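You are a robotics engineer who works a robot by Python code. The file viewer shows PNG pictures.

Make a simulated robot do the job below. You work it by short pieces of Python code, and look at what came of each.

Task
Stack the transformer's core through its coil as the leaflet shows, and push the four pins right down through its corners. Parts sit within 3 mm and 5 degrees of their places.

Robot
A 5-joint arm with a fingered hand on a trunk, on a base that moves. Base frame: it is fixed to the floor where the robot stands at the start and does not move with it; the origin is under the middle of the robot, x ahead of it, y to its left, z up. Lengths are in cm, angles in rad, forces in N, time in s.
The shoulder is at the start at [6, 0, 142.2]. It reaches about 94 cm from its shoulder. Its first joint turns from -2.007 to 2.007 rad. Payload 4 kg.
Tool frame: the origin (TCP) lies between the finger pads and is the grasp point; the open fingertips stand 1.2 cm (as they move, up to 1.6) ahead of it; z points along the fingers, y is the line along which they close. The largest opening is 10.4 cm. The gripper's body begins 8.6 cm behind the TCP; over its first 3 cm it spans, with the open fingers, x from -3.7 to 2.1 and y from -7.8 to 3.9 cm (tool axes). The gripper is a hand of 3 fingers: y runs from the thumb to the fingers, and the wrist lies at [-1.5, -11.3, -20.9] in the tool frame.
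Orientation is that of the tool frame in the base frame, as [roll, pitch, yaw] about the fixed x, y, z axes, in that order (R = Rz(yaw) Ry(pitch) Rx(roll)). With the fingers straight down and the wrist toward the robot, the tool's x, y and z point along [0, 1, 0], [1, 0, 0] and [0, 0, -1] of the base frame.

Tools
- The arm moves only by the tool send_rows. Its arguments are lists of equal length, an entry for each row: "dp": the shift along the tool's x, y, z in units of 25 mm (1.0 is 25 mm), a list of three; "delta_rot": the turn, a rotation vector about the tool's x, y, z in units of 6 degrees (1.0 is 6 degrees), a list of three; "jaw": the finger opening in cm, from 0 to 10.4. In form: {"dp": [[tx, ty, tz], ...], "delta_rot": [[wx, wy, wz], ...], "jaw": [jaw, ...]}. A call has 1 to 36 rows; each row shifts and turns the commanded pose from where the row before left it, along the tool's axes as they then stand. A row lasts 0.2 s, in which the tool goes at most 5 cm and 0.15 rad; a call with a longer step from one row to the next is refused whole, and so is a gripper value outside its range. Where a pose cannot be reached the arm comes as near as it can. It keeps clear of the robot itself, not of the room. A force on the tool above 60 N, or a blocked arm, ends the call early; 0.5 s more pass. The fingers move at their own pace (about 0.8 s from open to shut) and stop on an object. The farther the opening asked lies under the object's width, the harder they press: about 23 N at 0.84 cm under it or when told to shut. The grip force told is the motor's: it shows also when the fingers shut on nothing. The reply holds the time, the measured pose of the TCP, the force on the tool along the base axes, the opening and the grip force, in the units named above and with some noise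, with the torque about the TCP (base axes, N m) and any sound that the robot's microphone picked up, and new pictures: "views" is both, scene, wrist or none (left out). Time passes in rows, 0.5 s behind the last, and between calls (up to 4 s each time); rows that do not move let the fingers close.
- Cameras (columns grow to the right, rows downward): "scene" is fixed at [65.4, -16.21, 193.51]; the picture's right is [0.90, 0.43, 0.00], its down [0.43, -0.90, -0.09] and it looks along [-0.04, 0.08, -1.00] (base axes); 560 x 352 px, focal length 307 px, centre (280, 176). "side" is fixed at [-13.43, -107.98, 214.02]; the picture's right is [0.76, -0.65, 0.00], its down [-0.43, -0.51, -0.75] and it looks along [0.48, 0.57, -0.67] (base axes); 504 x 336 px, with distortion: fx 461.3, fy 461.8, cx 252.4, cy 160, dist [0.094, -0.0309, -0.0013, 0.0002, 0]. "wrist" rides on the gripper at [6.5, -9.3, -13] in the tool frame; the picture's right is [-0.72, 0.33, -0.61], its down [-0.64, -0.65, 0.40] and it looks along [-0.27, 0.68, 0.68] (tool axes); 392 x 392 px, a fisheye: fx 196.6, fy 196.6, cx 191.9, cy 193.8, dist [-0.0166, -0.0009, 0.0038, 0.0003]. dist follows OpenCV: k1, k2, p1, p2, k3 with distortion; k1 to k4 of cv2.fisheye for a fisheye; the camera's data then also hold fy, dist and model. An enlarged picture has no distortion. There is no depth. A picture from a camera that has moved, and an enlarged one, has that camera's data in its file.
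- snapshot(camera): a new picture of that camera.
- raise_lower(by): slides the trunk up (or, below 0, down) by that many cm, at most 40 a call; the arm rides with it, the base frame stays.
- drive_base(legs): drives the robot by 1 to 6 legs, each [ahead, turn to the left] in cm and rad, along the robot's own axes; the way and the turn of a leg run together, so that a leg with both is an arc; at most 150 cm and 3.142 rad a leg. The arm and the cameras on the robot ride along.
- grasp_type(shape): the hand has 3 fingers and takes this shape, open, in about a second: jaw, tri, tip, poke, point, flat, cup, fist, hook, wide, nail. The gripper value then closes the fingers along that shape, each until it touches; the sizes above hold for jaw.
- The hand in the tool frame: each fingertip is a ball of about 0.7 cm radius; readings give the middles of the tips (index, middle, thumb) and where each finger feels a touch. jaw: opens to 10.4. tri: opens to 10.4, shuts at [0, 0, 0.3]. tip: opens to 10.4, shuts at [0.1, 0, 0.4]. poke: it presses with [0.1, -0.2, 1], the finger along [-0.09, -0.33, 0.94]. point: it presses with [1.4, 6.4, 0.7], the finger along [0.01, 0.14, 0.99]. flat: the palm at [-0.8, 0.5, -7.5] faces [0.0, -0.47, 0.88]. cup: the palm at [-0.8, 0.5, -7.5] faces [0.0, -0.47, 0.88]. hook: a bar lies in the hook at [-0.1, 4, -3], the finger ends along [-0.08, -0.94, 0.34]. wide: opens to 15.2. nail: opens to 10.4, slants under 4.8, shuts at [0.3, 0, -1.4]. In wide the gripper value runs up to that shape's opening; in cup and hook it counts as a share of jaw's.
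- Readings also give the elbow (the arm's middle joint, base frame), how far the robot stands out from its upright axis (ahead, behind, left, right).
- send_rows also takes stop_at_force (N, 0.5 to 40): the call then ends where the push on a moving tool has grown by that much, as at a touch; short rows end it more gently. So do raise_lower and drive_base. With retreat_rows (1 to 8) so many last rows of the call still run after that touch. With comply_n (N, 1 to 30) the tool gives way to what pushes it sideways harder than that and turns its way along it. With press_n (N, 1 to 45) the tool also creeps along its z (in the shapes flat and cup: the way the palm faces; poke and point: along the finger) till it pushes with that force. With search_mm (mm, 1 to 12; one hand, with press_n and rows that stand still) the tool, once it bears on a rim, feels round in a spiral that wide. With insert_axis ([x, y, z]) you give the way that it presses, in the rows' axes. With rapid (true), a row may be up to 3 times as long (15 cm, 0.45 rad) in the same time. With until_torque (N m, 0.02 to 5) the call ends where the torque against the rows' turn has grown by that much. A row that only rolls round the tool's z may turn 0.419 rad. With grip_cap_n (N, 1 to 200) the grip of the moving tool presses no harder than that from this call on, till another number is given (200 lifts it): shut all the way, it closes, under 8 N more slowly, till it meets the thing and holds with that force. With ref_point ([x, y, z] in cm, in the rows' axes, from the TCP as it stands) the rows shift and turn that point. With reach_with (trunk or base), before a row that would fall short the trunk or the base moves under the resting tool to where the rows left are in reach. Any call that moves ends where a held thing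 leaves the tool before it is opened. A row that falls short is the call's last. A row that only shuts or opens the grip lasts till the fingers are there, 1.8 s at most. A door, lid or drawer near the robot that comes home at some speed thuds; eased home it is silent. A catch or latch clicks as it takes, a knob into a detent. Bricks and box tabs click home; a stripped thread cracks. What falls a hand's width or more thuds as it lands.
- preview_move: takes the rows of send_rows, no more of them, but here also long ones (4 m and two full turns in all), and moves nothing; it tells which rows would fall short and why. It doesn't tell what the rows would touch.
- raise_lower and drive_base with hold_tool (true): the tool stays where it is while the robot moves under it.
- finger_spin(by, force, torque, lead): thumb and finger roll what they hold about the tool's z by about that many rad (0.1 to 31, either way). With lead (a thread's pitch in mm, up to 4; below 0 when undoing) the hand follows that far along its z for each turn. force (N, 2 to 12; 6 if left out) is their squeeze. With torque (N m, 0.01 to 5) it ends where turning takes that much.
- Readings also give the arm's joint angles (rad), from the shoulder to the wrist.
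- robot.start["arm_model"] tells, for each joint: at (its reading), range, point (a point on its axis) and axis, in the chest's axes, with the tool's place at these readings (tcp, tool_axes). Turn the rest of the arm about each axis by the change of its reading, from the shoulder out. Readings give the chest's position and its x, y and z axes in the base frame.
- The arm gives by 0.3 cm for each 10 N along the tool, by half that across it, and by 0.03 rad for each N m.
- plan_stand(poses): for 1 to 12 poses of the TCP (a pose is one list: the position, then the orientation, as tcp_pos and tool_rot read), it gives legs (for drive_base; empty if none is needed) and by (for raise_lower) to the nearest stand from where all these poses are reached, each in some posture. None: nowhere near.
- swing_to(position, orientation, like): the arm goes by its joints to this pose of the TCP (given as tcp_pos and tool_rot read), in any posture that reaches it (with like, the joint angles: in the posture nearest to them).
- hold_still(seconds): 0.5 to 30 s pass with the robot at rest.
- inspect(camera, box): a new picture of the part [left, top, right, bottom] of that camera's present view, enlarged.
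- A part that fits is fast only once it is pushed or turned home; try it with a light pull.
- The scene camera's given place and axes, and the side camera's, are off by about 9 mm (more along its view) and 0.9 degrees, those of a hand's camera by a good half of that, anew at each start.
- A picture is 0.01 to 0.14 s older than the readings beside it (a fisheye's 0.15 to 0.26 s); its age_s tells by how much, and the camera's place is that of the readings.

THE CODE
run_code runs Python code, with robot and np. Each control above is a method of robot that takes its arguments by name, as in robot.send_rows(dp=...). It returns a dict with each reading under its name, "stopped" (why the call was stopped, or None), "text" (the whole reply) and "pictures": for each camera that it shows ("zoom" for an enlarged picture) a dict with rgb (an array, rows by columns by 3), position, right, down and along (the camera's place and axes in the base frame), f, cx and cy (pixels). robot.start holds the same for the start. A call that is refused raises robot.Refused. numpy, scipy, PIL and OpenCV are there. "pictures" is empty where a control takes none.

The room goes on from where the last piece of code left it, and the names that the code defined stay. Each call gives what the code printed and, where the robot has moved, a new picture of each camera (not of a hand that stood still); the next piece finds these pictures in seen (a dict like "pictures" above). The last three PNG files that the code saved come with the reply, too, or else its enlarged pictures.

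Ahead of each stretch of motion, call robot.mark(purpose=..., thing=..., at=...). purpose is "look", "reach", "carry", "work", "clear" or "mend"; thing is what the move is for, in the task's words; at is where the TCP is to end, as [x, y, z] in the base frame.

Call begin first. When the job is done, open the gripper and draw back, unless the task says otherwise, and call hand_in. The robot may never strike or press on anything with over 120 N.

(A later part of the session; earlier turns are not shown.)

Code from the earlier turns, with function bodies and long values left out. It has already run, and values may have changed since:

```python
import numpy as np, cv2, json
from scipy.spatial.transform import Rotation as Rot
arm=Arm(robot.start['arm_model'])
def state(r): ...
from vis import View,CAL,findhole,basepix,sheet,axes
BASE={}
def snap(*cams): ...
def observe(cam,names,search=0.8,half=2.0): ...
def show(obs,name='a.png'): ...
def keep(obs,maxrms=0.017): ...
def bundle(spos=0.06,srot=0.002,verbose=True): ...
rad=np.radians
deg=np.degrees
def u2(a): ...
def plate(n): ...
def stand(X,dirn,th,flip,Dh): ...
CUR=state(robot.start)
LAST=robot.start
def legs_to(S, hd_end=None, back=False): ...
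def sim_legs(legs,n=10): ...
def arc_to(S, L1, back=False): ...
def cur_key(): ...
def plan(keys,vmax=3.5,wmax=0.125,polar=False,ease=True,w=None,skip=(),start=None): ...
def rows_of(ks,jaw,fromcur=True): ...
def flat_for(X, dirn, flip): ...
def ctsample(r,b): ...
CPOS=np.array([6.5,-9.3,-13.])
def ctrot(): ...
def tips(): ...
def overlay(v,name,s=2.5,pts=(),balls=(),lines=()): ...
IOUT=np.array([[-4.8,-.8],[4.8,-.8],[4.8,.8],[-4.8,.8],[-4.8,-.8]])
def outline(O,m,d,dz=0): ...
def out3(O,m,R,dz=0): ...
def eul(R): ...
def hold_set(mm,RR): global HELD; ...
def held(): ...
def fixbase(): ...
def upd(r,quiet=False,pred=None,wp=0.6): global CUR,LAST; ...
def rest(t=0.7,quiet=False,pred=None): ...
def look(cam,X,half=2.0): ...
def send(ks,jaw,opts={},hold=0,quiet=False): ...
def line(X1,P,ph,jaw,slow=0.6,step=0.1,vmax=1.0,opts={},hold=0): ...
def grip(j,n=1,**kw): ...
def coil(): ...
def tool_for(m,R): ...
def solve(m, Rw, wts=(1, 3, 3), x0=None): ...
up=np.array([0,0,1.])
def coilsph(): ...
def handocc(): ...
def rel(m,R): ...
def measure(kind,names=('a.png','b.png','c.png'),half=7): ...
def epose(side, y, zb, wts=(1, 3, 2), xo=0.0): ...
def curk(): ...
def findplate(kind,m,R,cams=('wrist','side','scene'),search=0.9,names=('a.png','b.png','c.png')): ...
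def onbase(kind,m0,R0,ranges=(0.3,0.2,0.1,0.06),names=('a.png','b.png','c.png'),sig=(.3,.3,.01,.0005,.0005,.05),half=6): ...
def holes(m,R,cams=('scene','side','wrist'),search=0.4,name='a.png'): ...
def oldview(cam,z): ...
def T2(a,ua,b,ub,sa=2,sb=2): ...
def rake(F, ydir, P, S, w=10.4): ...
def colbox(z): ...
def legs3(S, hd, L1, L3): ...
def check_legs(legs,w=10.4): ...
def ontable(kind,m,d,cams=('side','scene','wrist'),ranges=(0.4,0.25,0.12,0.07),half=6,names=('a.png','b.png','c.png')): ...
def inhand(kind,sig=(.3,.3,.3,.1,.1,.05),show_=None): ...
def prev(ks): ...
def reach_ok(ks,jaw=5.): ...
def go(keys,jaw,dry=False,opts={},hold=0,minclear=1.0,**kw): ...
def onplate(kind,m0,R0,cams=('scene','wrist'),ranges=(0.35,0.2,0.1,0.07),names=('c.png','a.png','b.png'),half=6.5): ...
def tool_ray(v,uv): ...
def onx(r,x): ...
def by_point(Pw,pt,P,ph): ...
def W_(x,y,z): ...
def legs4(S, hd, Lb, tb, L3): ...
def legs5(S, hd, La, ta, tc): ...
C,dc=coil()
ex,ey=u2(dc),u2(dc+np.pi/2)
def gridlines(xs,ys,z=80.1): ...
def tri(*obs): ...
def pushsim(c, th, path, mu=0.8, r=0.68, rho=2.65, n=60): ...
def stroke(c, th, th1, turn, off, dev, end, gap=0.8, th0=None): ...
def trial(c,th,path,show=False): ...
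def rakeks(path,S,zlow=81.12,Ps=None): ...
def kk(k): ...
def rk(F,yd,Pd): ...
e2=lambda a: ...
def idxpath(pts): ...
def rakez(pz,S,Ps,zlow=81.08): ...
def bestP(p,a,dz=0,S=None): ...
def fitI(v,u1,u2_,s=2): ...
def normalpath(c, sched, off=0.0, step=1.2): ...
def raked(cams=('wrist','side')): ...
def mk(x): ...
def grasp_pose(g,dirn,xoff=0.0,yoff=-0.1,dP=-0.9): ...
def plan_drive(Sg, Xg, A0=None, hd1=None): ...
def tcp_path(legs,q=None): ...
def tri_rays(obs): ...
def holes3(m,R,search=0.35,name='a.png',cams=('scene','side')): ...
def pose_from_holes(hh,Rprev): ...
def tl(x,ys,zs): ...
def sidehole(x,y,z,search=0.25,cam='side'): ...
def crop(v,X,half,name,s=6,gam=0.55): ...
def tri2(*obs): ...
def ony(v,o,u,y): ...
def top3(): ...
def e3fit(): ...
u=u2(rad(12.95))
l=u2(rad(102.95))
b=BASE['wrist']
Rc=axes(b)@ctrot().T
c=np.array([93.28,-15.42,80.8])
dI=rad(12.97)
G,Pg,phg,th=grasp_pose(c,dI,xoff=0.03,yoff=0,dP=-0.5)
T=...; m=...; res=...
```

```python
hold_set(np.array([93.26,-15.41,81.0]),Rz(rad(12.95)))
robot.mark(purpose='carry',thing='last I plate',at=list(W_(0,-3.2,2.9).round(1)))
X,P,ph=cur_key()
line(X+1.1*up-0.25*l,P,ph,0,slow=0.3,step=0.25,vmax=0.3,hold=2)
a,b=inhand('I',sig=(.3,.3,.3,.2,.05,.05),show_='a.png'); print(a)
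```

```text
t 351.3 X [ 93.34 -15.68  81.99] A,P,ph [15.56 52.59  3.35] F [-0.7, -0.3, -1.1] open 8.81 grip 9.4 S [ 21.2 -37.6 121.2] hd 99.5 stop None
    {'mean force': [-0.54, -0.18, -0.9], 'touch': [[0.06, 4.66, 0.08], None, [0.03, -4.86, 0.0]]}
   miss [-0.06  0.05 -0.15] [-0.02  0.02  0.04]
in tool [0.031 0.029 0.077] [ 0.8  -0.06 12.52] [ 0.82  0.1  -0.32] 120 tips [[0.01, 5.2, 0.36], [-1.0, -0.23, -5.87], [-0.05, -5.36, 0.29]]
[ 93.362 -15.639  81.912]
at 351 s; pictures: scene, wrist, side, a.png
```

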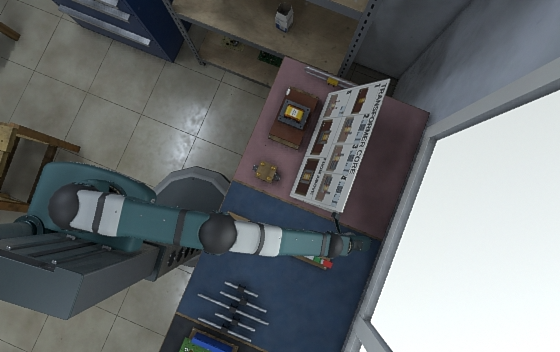

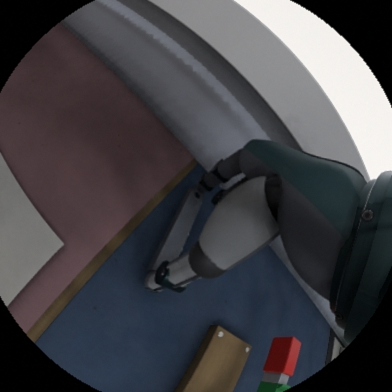

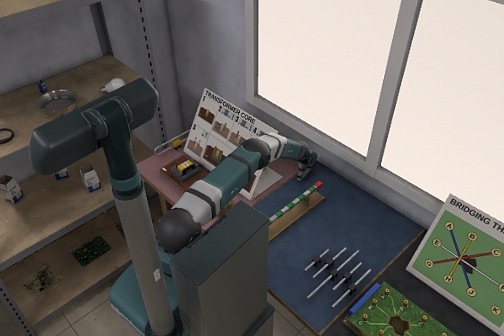

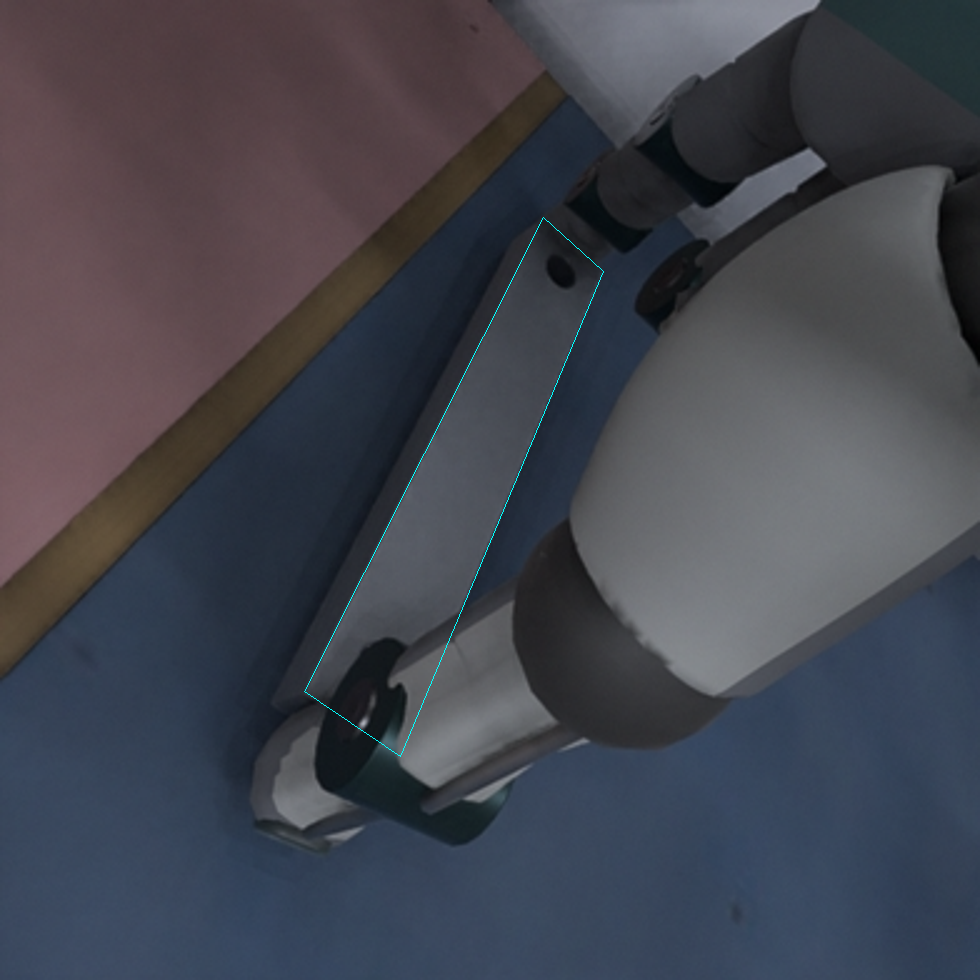

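```python
hold_set(a,b)
X,P,ph=cur_key()
keys=[(X-0.8*u-2*l+0.8*up,P,ph),(X-5*u-3.2*l+1.3*up,P,ph),(np.array([78,-21,83.8]),P,ph),(np.array([68,-21.5,85.5]),P,ph),(np.array([61.5,-21.5,88.3]),P,ph)]
ks=go(keys,0,dry=True,vmax=2.5)
print([clear(k,9) for k in ks])
q0=CUR['q'].copy(); CUR['q']=ks[-1]['q']
for Sg,h1 in [((12,6.2),85),((12,6.2),82),((11,6.2),80)]:
    legs,_=plan_drive(np.array(Sg),W_(0,-3.2,3),hd1=rad(h1)); print(np.round(legs,3).tolist(),check_legs(legs,9)); print(tcp_path(legs).round(1).tolist())
CUR['q']=q0
```

```text
{'n': 16, 'ok': True, 'clear': (0.4, 'leaflet'), 'zmin': np.float64(81.99), 'Dmax': np.float64(66.4), 'q': array([ 1.4 ,  0.72,  0.  ,  2.34,  0.  , -0.57,  0.06])}
[(0.4, 'leaflet'), (0.8, 'leaflet'), (1.9, 'leaflet'), (1.8, 'leaflet'), (2.1, 'leaflet'), (2.8, 'leaflet'), (3.5, 'leaflet'), (3.9, 'rail'), (3.9, 'rail'), (3.8, 'rail'), (3.8, 'rail'), (3.8, 'rail'), (3.9, 'rail'), (4.0, 'rail'), (4.1, 'rail'), (4.3, 'rail'), (4.4, 'rail')]
[[22.7, 0.275], [22.7, -0.527]] {'arm': (0.6, 'coil'), 'shelf': 13.9, 'col': 7.7, 'leg': 18.0, 'S': array([ 12.  ,   6.2 , 121.21]), 'hd': 85.0, 'tcp': array([55.1, 11.7, 88.3])}
[[59.4, -14.9, 88.3], [56.9, -8.5, 88.3], [54.0, -2.2, 88.3], [50.8, 4.0, 88.3], [47.3, 9.9, 88.3], [48.8, 10.6, 88.3], [50.3, 11.1, 88.3], [51.9, 11.5, 88.3], [53.5, 11.7, 88.3], [55.1, 11.7, 88.3]]
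[[22.837, 0.313], [22.837, -0.618]] {'arm': (0.6, 'coil'), 'shelf': 13.9, 'col': 7.6, 'leg': 18.2, 'S': array([ 12.  ,   6.2 , 121.21]), 'hd': 82.0, 'tcp': array([55.3,  9.4, 88.3])}
[[59.2, -14.6, 88.3], [56.4, -7.9, 88.3], [53.2, -1.3, 88.3], [49.6, 5.0, 88.3], [45.6, 11.1, 88.3], [47.6, 11.3, 88.3], [49.6, 11.2, 88.3], [51.6, 10.8, 88.3], [53.5, 10.2, 88.3], [55.3, 9.4, 88.3]]
[[23.115, 0.382], [23.115, -0.721]] {'arm': (0.6, 'coil'), 'shelf': 13.8, 'col': 7.4, 'leg': 19.2, 'S': array([ 11.  ,   6.21, 121.21]), 'hd': 80.0, 'tcp': array([54.4,  7.9, 88.3])}
[[58.8, -14.0, 88.3], [55.5, -6.8, 88.3], [51.7, 0.2, 88.3], [47.3, 6.8, 88.3], [42.5, 13.1, 88.3], [45.1, 12.8, 88.3], [47.7, 12.1, 88.3], [50.1, 11.0, 88.3], [52.3, 9.6, 88.3], [54.4, 7.9, 88.3]]
at 351 s; pictures: scene, wrist, side
```

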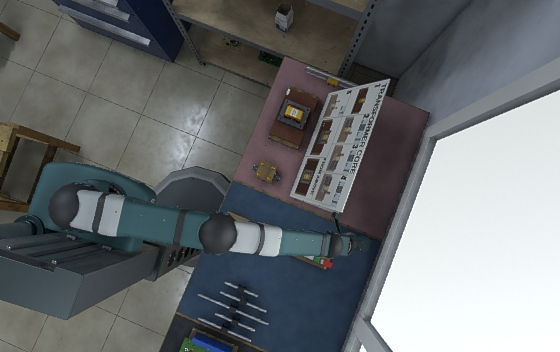

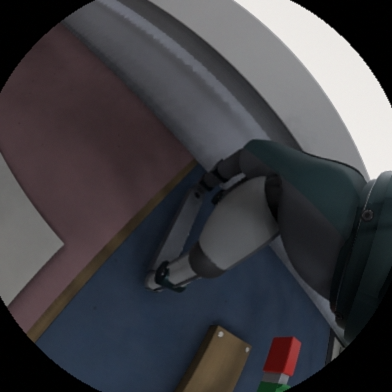

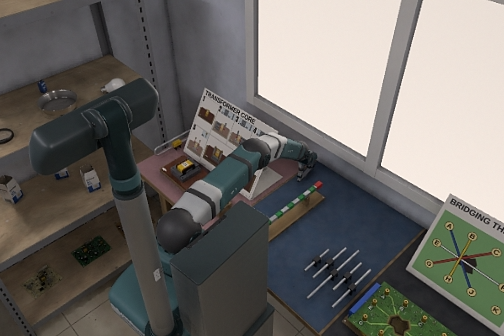

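```python
keys=[(X-0.8*u-2*l+0.8*up,P,ph),(X-5*u-3.2*l+1.3*up,P,ph),(np.array([78,-21,83.8]),P,ph),(np.array([68,-21.5,86.0]),P,ph),(np.array([61.5,-21.5,89.8]),P,ph)]
go(keys,0,vmax=2.5,minclear=0.3,hold=1)
a,b=inhand('I',sig=(.3,.3,.3,.2,.05,.05),show_='a.png'); print(a)
```

```text
{'n': 16, 'ok': True, 'clear': (0.4, 'leaflet'), 'zmin': np.float64(81.99), 'Dmax': np.float64(66.4), 'q': array([ 1.4 ,  0.67,  0.  ,  2.35,  0.  , -0.54,  0.06])}
t 355.1 X [ 61.49 -21.5   89.81] A,P,ph [19.42 52.56  3.36] F [0.0, 0.6, -2.0] open 8.7 grip 10.1 S [ 21.1 -37.6 121.2] hd 99.5 stop None
    {'touch': [[0.1, 4.84, 0.08], None, [0.09, -4.81, 0.02]]}
   miss [-0.04 -0.01  0.03] [ 0.01 -0.03 -0.01]
in tool [0.085 0.068 0.052] [ 0.11 -0.16 16.63] [-0.65 -0.27  0.25] 125 tips [[0.12, 5.2, 0.29], [-1.0, -0.23, -5.87], [0.09, -5.27, 0.3]]
[ 61.533 -21.398  89.758]
at 355 s; pictures: scene, wrist, side, a.png
```

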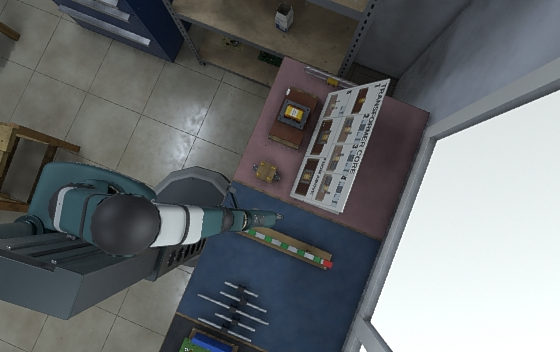

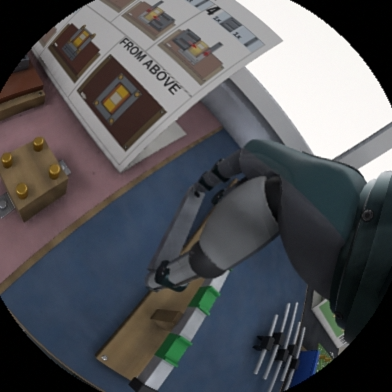

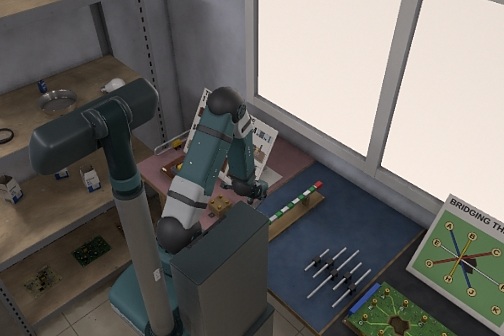

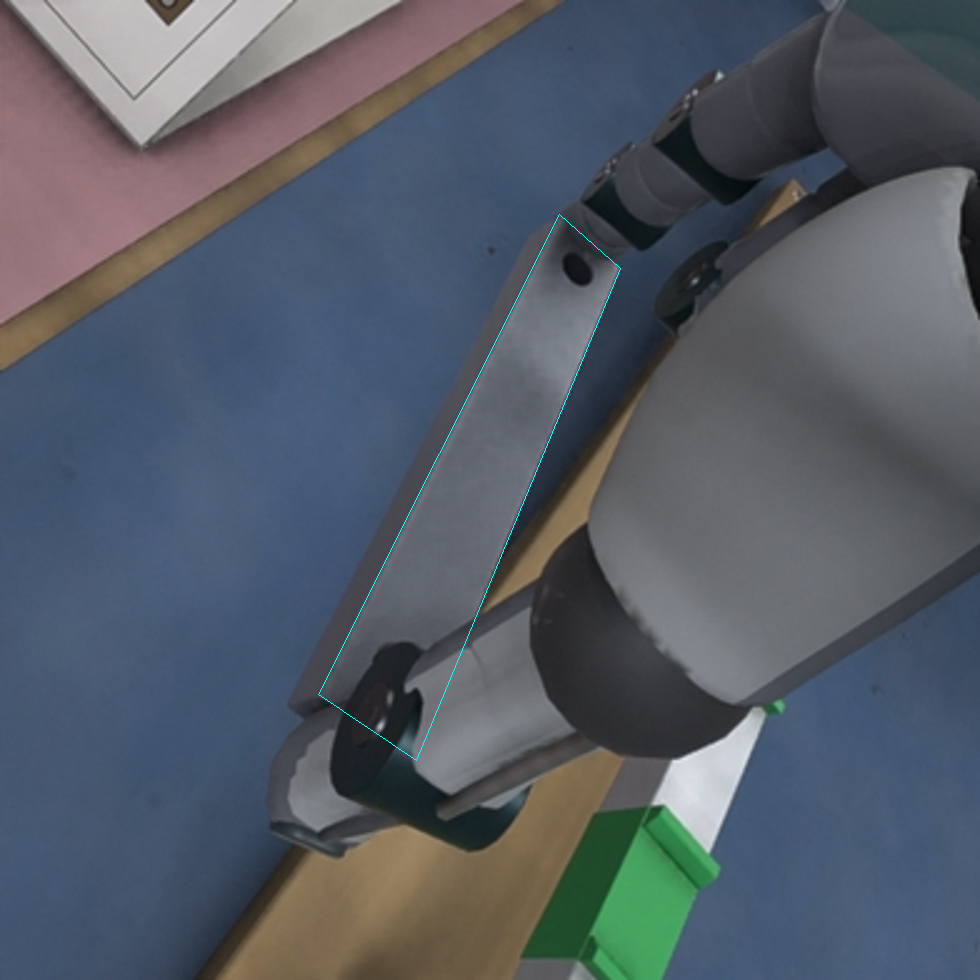

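```python
hold_set(a,b)
legs,_=plan_drive(np.array([12,5.9]),W_(0,-3.2,3),hd1=rad(84)); print(np.round(legs,3).tolist(),check_legs(legs,9)); print(tcp_path(legs).round(1).tolist())
ck=check_legs(legs,9); assert ck['arm'][0]>1.2
r=robot.drive_base(legs=legs); upd(r)
rest(0.5)
a,b=inhand('I',sig=(.3,.3,.3,.2,.05,.05),show_='a.png'); print(a, rel(a,b))
```

```text
[[22.6, 0.29], [22.6, -0.56]] {'arm': (2.2, 'coil'), 'shelf': 14.2, 'col': 7.6, 'leg': 18.2, 'S': array([ 12.  ,   5.9 , 121.21]), 'hd': 84.0, 'tcp': array([55. , 10.6, 89.8])}
[[59.2, -14.9, 89.8], [56.6, -8.4, 89.8], [53.6, -2.0, 89.8], [50.3, 4.2, 89.8], [46.6, 10.2, 89.8], [48.3, 10.6, 89.8], [49.9, 10.9, 89.8], [51.7, 11.0, 89.8], [53.4, 10.9, 89.8], [55.0, 10.6, 89.8]]
t 358.4 X [55.26 10.24 89.83] A,P,ph [ 3.87 52.47  3.48] F [0.0, 0.0, 0.2] open 8.7 grip 10.1 S [ 12.2   5.5 121.2] hd 83.9 stop None
    {'touch': [[0.1, 4.76, 0.15], None, [0.18, -4.81, -0.04]]}
t 358.9 X [55.27 10.26 89.83] A,P,ph [ 3.87 52.45  3.44] F [-0.1, -0.6, -1.3] open 8.7 grip 9.9 S [ 12.2   5.6 121.3] hd 83.9 stop None
    {'mean force': [-0.53, -0.02, -1.11], 'touch': [[0.07, 4.77, 0.14], None, [0.15, -4.86, -0.01]]}
in tool [0.077 0.105 0.095] [-1.31 -0.74  1.17] [-1.46 -0.5   0.14] 115 tips [[0.12, 5.2, 0.29], [-1.0, -0.23, -5.87], [0.09, -5.27, 0.3]]
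[55.376 10.34  89.74 ] (array([ 0.464, -4.97 ,  6.739]), array([-1.31, -0.74, -2.08]))
at 359 s; pictures: scene, wrist, side, a.png
```

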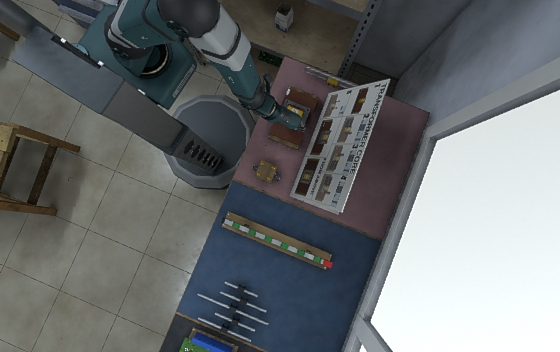

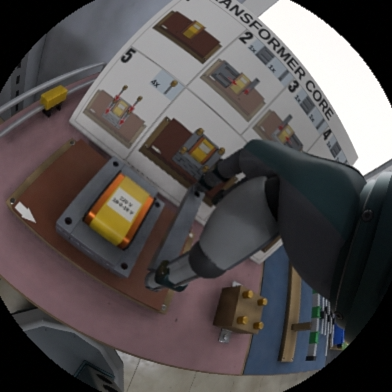

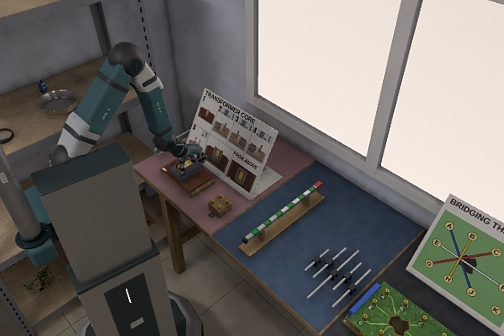

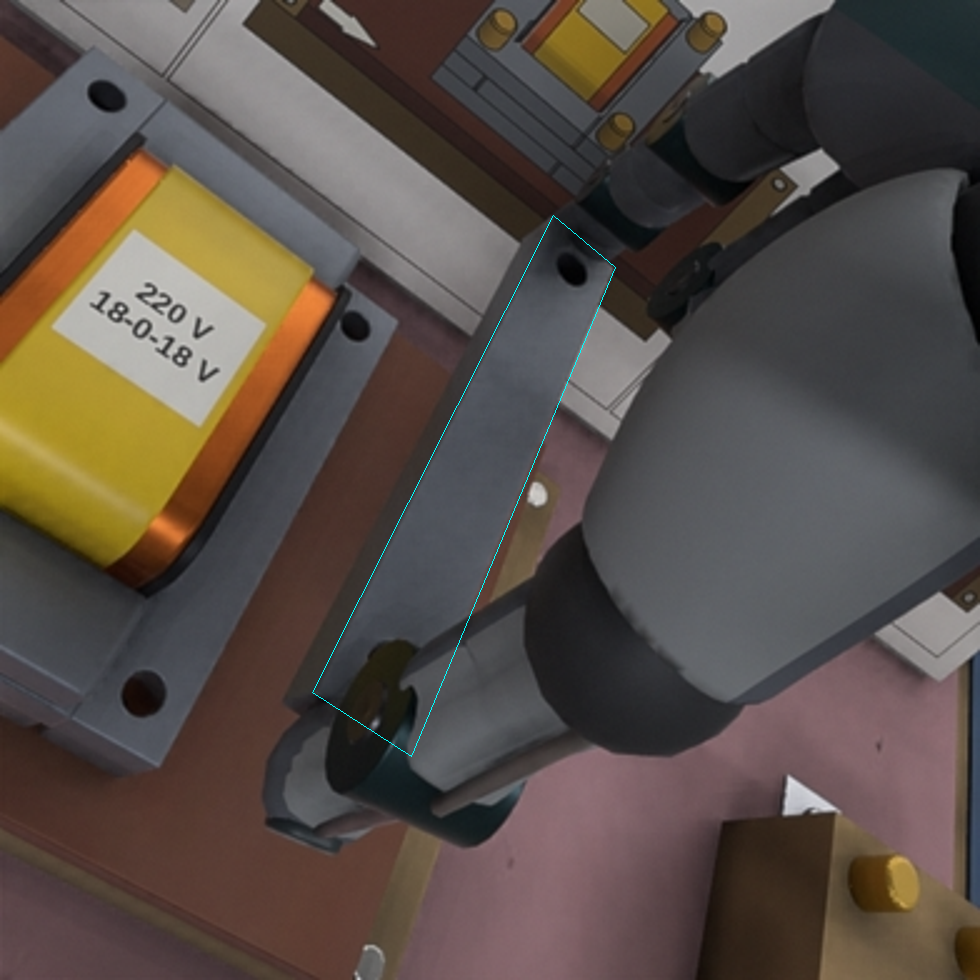

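```python
snap('wrist','scene','side')
for p in [(-4,3.2,3),(4,3.2,3),(-4,-3.2,2),(4,-3.2,2)]:
    try: sidehole(*p,search=0.4,cam='wrist')
    except Exception as e: print(p,e)
hh=holes3(a,b,search=0.4)
hold_set(a,b)
k=solve(W_(0.05,-3.6,3.5),Rz(dc),(0.3,3,3)); print(k['X'],k['err'],k['ok'],k['q'].round(2),deg([k['P'],k['ph']]) if 'P' in k else k.keys())
```

```text
wrist [-3.887  3.233  3.   ] 0.006 0.6
wrist [4.126 3.207 3.   ] 0.011 0.56
wrist [-4.003 -3.204  2.   ] 0.006 0.52
wrist [ 4.013 -3.222  2.   ] 0.011 0.53
   -4 side [-3.558 -4.754  6.687] rms 0.021 con 0.32
   4 scene [ 4.399 -4.699  6.791] rms 0.079 con 0.15
   4 side [ 4.383 -5.071  6.791] rms 0.063 con 0.12
4 tri [ 4.475 -4.727  6.538] 0.125
[54.785 11.598 86.594] [-1.46 -0.   -0.01] True [ 1.36  0.78  0.    2.32  0.   -0.6   0.06] [53.199  3.249]
at 359 s; pictures: a.png
```

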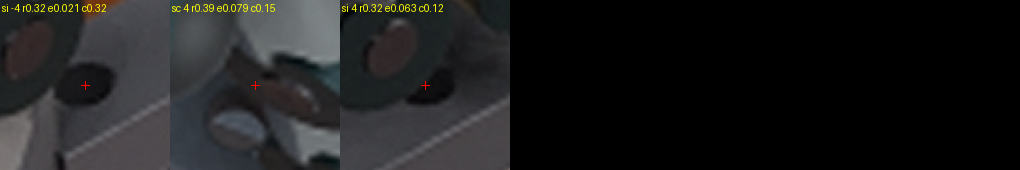

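```python
k=solve(W_(0.05,-3.6,3.45),Rz(dc),(0.3,3,3))
k1=solve(W_(0.1,-3.9,5.0),Rz(dc),(0.3,3,3))
go([(k1['X'],k['P'],k['ph']),(k['X'],k['P'],k['ph'])],0,vmax=1.0,minclear=-1,hold=2,w=9)
a,b=inhand('I',sig=(.3,.3,.3,.2,.05,.05),show_='a.png'); print(rel(a,b))
snap('scene','side')
for p in [(-4,3.2,3),(4,3.2,3)]: sidehole(*p,search=0.4,cam='wrist')
hh=holes3(a,b,search=0.3,name='b.png',cams=('side','wrist'))
v=look('side',a,7); overlay(v,'c.png',2,lines=[out3(IOUT,a,b)])
```

```text
{'n': 5, 'ok': True, 'clear': (0.4, 'core'), 'zmin': np.float64(86.54), 'Dmax': np.float64(34.6), 'q': array([ 1.36,  0.78,  0.  ,  2.32,  0.  , -0.6 ,  0.06])}
t 360.3 X [54.79 11.61 86.54] A,P,ph [ 5.78 53.2   3.27] F [0.0, -0.4, 0.1] open 8.7 grip 9.9 S [ 12.2   5.5 121.3] hd 83.9 stop None
    {'mean force': [0.13, 0.23, -1.37], 'touch': [[-0.02, 4.81, 0.05], None, [0.12, -4.77, 0.06]]}
   miss [0.01 0.06 0.  ] [ 0.01  0.   -0.02]
in tool [0.085 0.092 0.068] [-1.26  0.25  3.08] [ 0.18  0.26 -0.14] 118 tips [[0.12, 5.2, 0.29], [-1.0, -0.23, -5.87], [0.09, -5.27, 0.3]]
(array([ 0.039, -3.581,  3.478]), array([-1.26,  0.25, -0.17]))
wrist [-3.915  3.264  3.   ] 0.007 0.51
wrist [4.117 3.261 3.   ] 0.011 0.63
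   -4 side [-3.971 -3.586  3.495] rms 0.029 con 0.29
   -4 wrist [-3.906 -3.548  3.495] rms 0.059 con 0.08
-4 tri [-3.924 -3.553  3.467] 0.027
   4 side [ 4.368 -3.944  3.461] rms 0.048 con 0.1
   4 wrist [ 4.029 -3.587  3.461] rms 0.017 con 0.52
4 tri [ 4.469 -3.726  3.145] 0.084
at 360 s; pictures: scene, wrist, side, a.png, b.png, c.png
```

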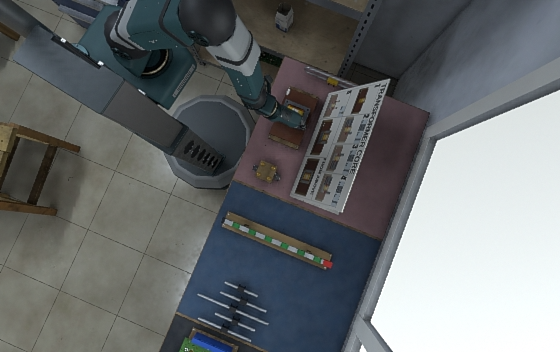

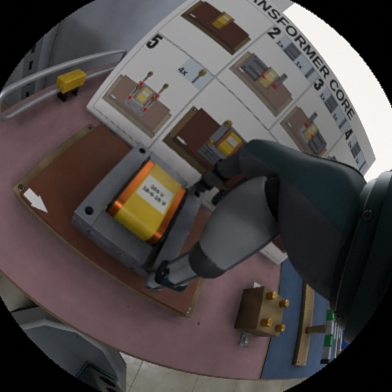

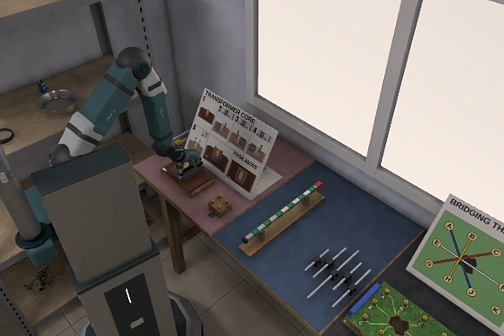

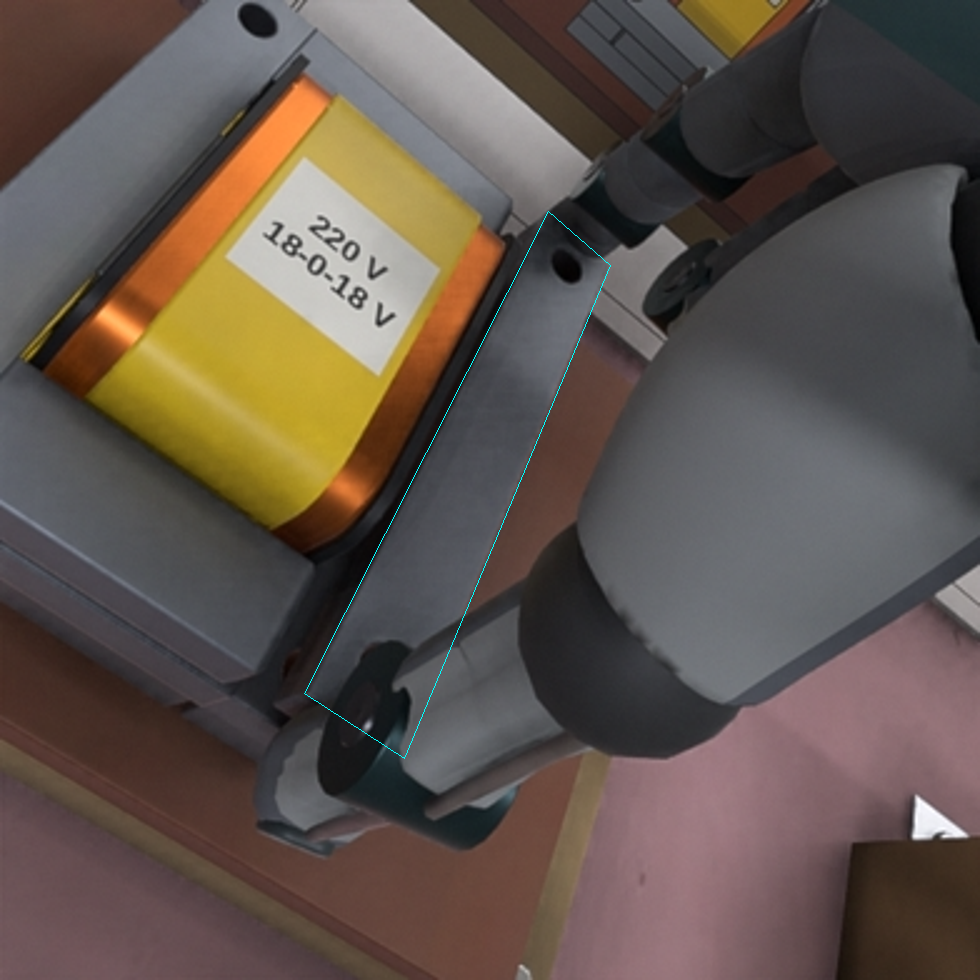

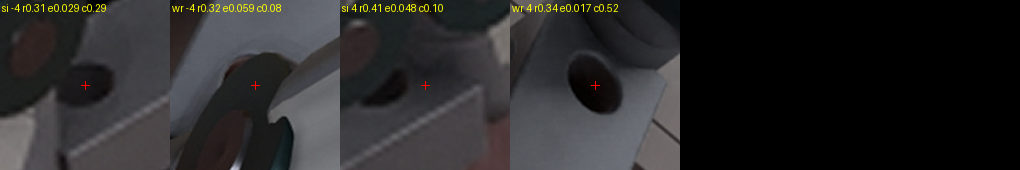

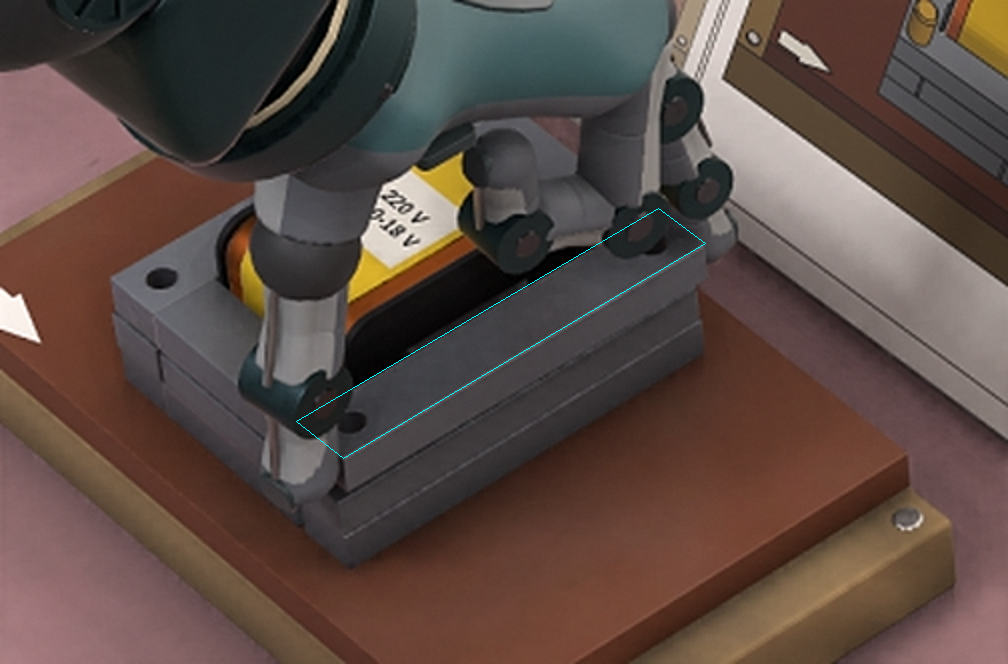

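```python
hold_set(a,b)
k1=solve(W_(0.06,-3.30,3.22),Rz(dc),(0.3,3,3)); k2=solve(W_(0.06,-3.22,3.08),Rz(dc),(0.3,3,3)); k3=solve(W_(0.06,-3.21,2.96),Rz(dc),(0.3,3,3))
k0=arm.ik(*cur_key(),CUR['S'],CUR['hd']); km=solve(W_(0.05,-3.44,3.36),Rz(dc),(0.3,3,3))
send([k0,km,k1,k2,k3],0,opts=dict(stop_at_force=3),hold=2)
a,b=inhand('I',sig=(.3,.3,.3,.2,.05,.05),show_='a.png'); print(rel(a,b))
snap('scene','side')
for p in [(-4,3.2,3),(4,3.2,3),(4,-3.2,3)]: sidehole(*p,search=0.3,cam='wrist')
sidehole(-4,-3.2,3)
v=look('side',a,7); overlay(v,'c.png',2,lines=[out3(IOUT,W_(0,-3.2,3),Rz(dc))])
```

```text
t 361.7 X [54.78 11.98 86.05] A,P,ph [ 6.26 52.95  3.64] F [0.0, 0.1, -1.5] open 8.7 grip 10.0 S [ 12.2   5.6 121.3] hd 83.9 stop None
    {'mean force': [-0.23, 0.24, -1.01], 'touch': [[0.11, 4.78, 0.13], None, [0.07, -4.84, 0.1]]}
   miss [-0.01 -0.03  0.1 ] [-0.02  0.    0.01]
in tool [-0.043  0.218  0.165] [10.92 -0.1   3.49] [11.93  0.6   0.24] 102 tips [[0.12, 5.2, 0.29], [-1.0, -0.23, -5.87], [0.09, -5.27, 0.3]]
(array([ 0.185, -3.34 ,  2.877]), array([10.92, -0.1 ,  0.24]))
wrist [-3.939  3.279  3.   ] 0.007 0.54
wrist [4.085 3.255 3.   ] 0.012 0.63
wrist [ 4.035 -3.209  3.   ] 0.016 0.52
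side [-3.951 -3.265  3.   ] 0.026 0.28
at 362 s; pictures: scene, wrist, side, a.png, c.png
```

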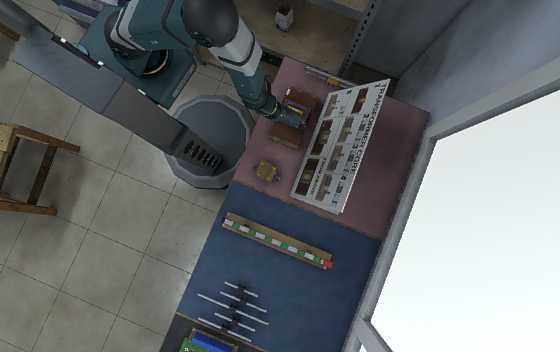

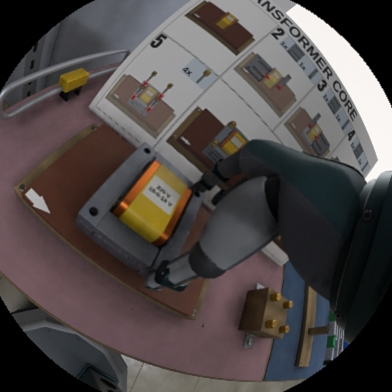

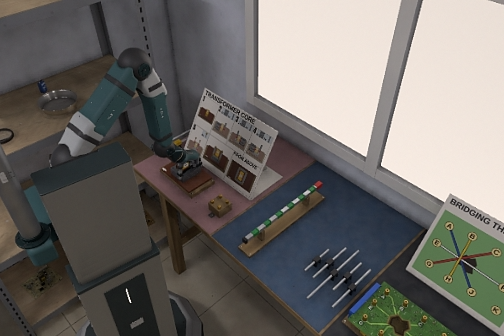

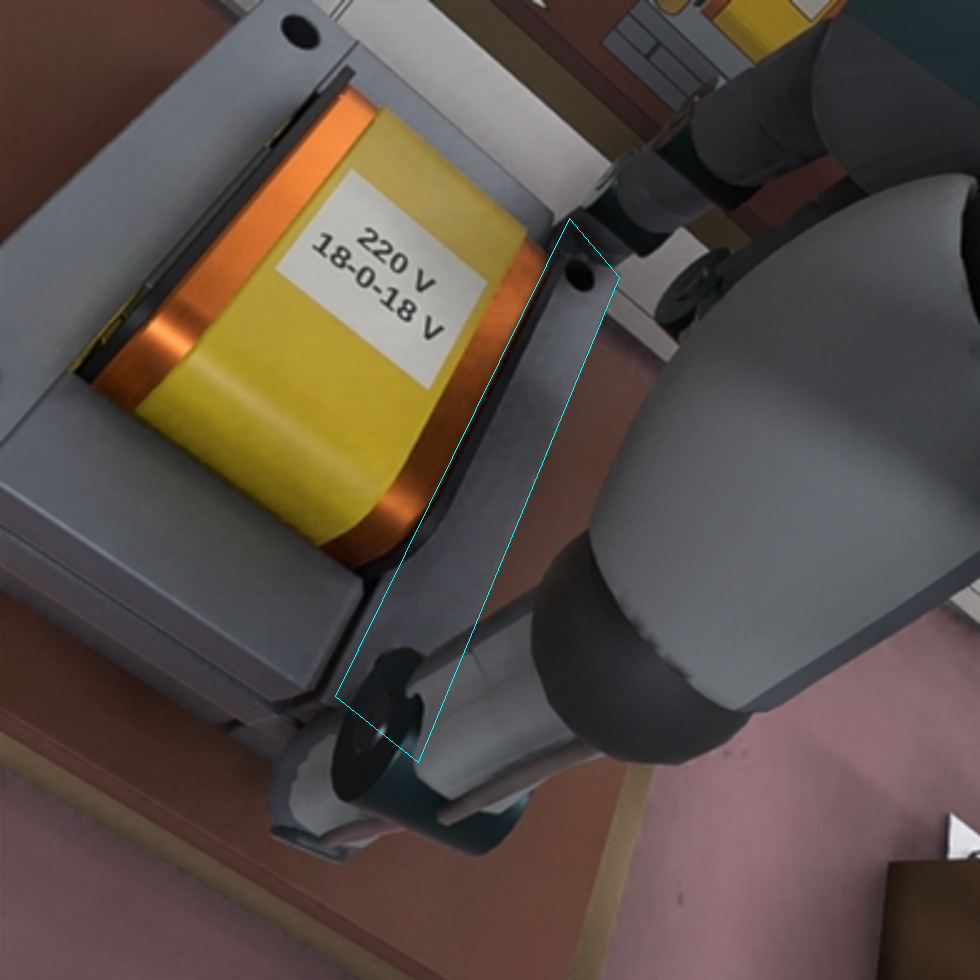

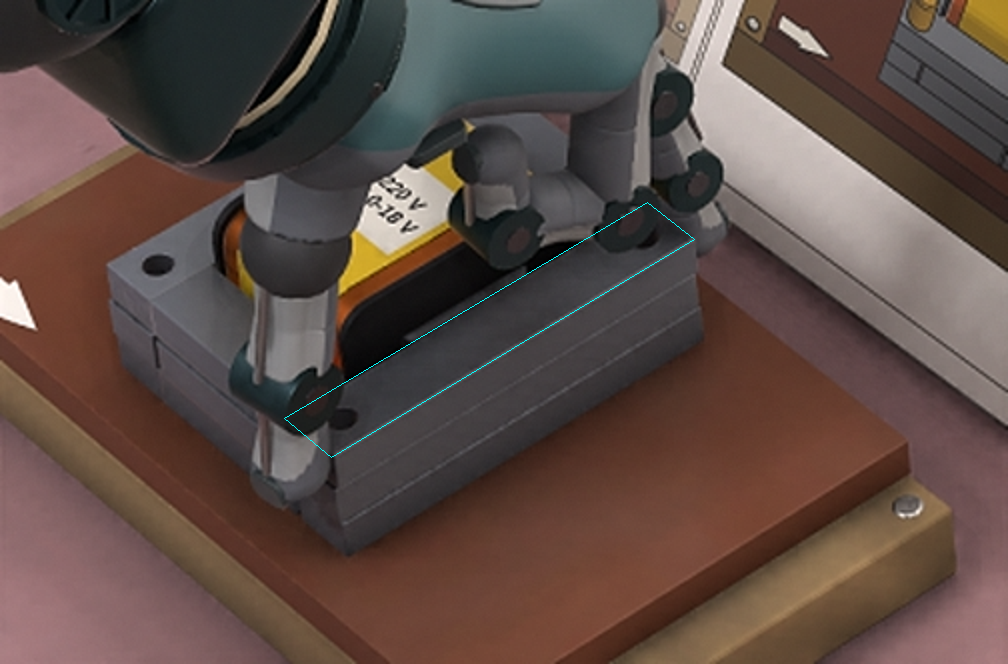

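```python
X,P,ph=cur_key()
line(X+0.055*ey-0.09*up,P,ph,0,slow=0.1,step=0.06,opts=dict(stop_at_force=3),hold=2)
snap('scene','side')
for p in [(-4,3.2,3),(4,3.2,3),(4,-3.2,3)]: sidehole(*p,search=0.3,cam='wrist')
sidehole(-4,-3.2,3)
```

```text
t 362.7 X [54.78 12.02 85.98] A,P,ph [ 6.3  52.95  3.61] F [0.3, 0.0, -0.3] open 8.7 grip 10.2 S [ 12.2   5.5 121.3] hd 83.9 stop None
    {'mean force': [-0.12, 0.09, -0.23], 'touch': [[0.11, 4.78, 0.2], None, [0.11, -4.8, 0.09]]}
   miss [ 0.01 -0.08  0.14] [-0.02 -0.   -0.  ]
wrist [-3.943  3.314  3.   ] 0.006 0.5
wrist [4.049 3.298 3.   ] 0.012 0.63
wrist [ 3.988 -3.144  3.   ] 0.016 0.53
side [-3.955 -3.272  3.   ] 0.03 0.27
at 363 s; pictures: scene, wrist, side, 1253_zoom.png, 1255_zoom.png, 1257_zoom.png
```

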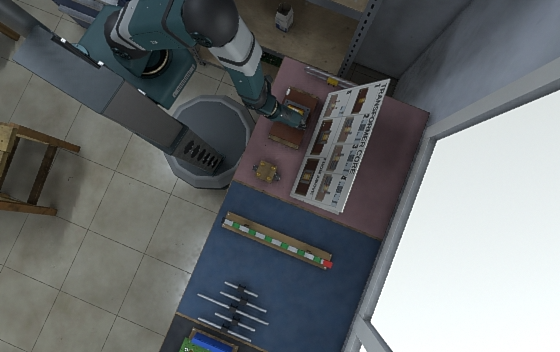

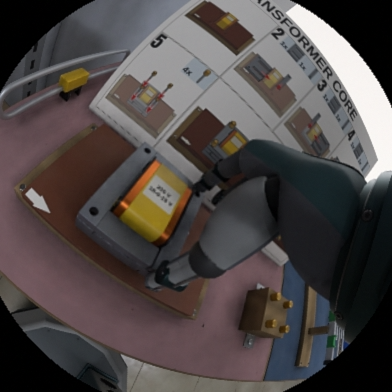

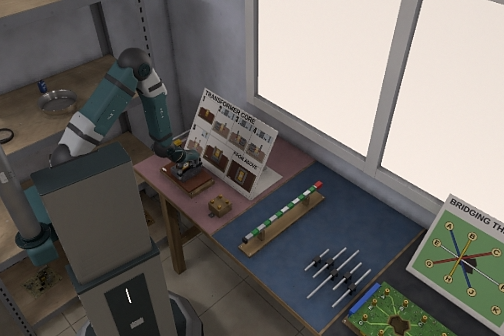

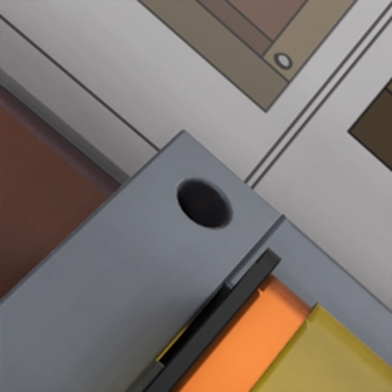

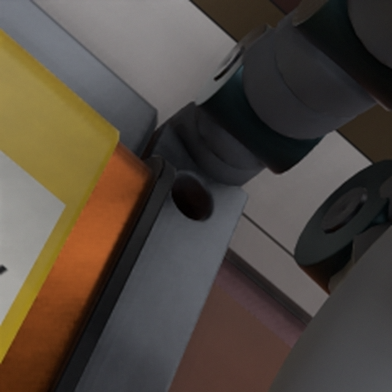

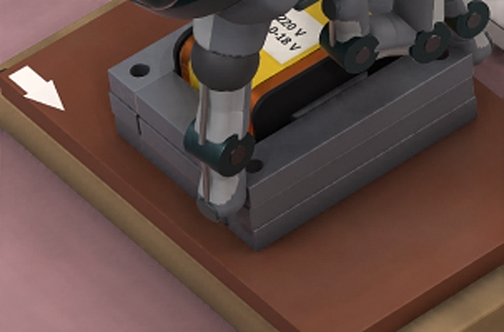

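```python
X,P,ph=cur_key()
k0=arm.ik(X,P,ph,CUR['S'],CUR['hd']); k1=arm.ik(X+0.05*ey-0.02*up,P,ph,CUR['S'],CUR['hd'])
send([k0,k1],0,opts=dict(grip_cap_n=3),hold=2)
robot.mark(purpose='clear',thing='last I plate',at=list(CUR['X'].round(1)))
grip(10.4,2); print(LAST['fingertips'])
snap('scene','side')
for p in [(-4,3.2,3),(4,3.2,3),(4,-3.2,3),(-4,-3.2,3)]: sidehole(*p,search=0.3,cam='wrist')
sidehole(-4,-3.2,3)
v=look('side',W_(0,-3.2,3),7); overlay(v,'c.png',2,lines=[out3(IOUT,W_(0,-3.2,3),Rz(dc))])
```

```text
t 363.8 X [54.77 12.07 85.97] A,P,ph [ 6.39 52.93  3.63] F [0.6, -0.7, 1.8] open 8.86 grip 3.4 S [ 12.1   5.5 121.4] hd 83.9 stop None
    {'mean force': [-0.26, 0.35, 1.42], 'touch': [[0.0, 4.85, -0.11], None, [0.04, -4.78, 0.02]]}
   miss [-0.04  0.03  0.04] [ 0.02 -0.01 -0.02]
t 365.5 X [54.8  12.05 85.98] A,P,ph [ 6.38 52.97  3.64] F [-0.4, -0.9, 0.3] open 10.14 grip 0.0 S [ 12.2   5.5 121.3] hd 83.9 stop None
    {'mean force': [0.17, 0.09, 0.69]}
[[0.0, 5.98, 0.12], [-0.94, -0.25, -4.8], [0.05, -5.98, 0.12]]
wrist [-3.887  3.27   3.   ] 0.007 0.55
wrist [4.151 3.26  3.   ] 0.011 0.64
wrist [ 3.879 -3.212  3.   ] 0.023 0.38
wrist [-4.184 -3.41   3.   ] 0.069 0.13
side [-4.194 -3.148  3.   ] 0.049 0.1
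at 365 s; pictures: scene, wrist, side, c.png
```

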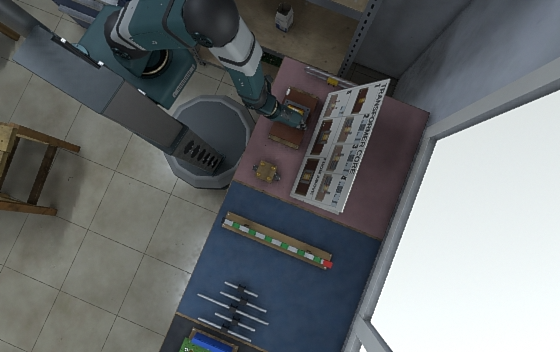

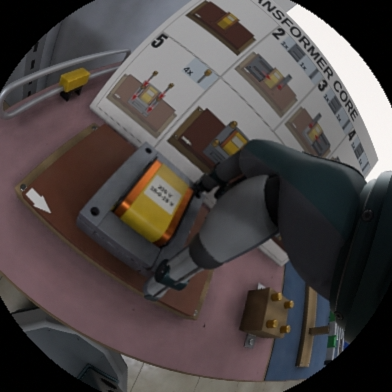

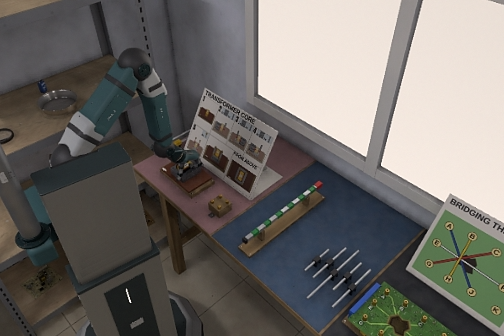

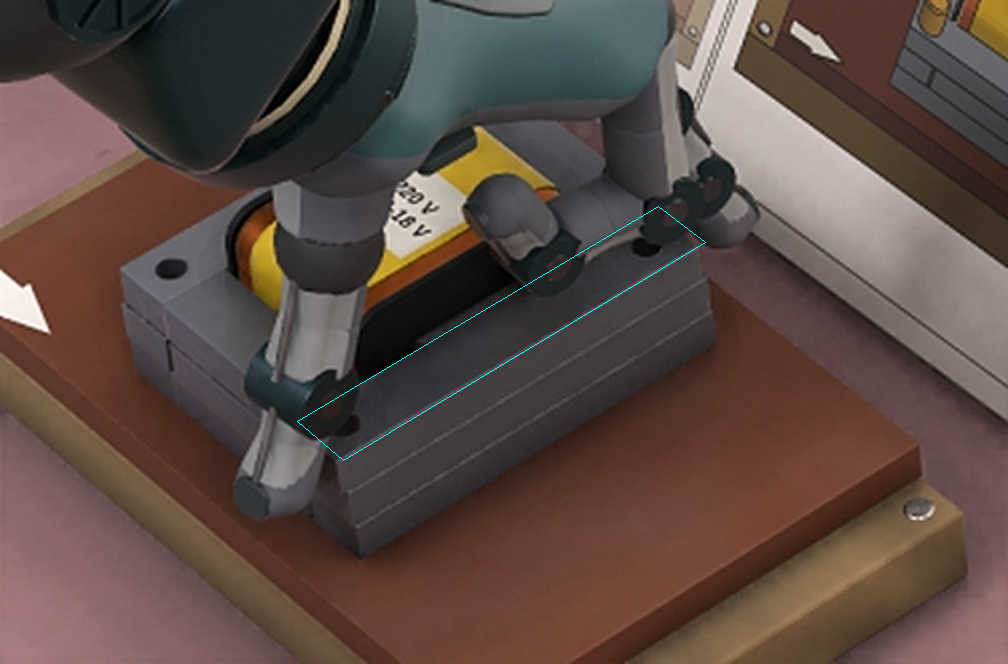

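```python
rest(0.5); print(LAST['fingertips'])
snap('scene','side')
for p in [(-4,3.2,3),(4,3.2,3),(3.85,-3.2,3)]: sidehole(*p,search=0.3,cam='wrist')
sidehole(3.85,-3.2,3); sidehole(-4.15,-3.2,3); sidehole(-4,3.2,3)
T=tips(); print([rel(t,np.eye(3))[0] for t in T])
v=look('side',W_(0,-3.2,3),7); overlay(v,'c.png',2,lines=[out3(IOUT,W_(0,-3.2,3),Rz(dc))],balls=[T[0],T[2]])
v=look('wrist',W_(0,-3.2,3),6.5); overlay(v,'b.png',2.5,lines=[out3(IOUT,W_(0,-3.2,3),Rz(dc))],balls=[T[0],T[2]])
```

```text
t 366.0 X [54.82 12.03 85.98] A,P,ph [ 6.37 52.98  3.65] F [-0.2, 0.6, -0.2] open 9.39 grip 0.0 S [ 12.2   5.5 121.3] hd 83.9 stop None
    {'mean force': [-0.31, -0.15, 0.11]}
[[-0.05, 5.83, 0.24], [-0.94, -0.25, -4.8], [0.05, -5.98, 0.12]]
wrist [-3.844  3.256  3.   ] 0.007 0.52
wrist [4.202 3.242 3.   ] 0.011 0.63
wrist [ 3.94  -3.233  3.   ] 0.017 0.58
side [ 3.787 -3.216  3.   ] 0.055 0.4
side [-4.184 -3.138  3.   ] 0.05 0.09
side [-3.938  3.219  3.   ] 0.007 0.5
[array([ 5.834, -3.266,  2.732]), array([-0.239, -4.371,  7.738]), array([-5.977, -3.213,  2.864])]
at 367 s; pictures: scene, wrist, side, c.png, b.png
```

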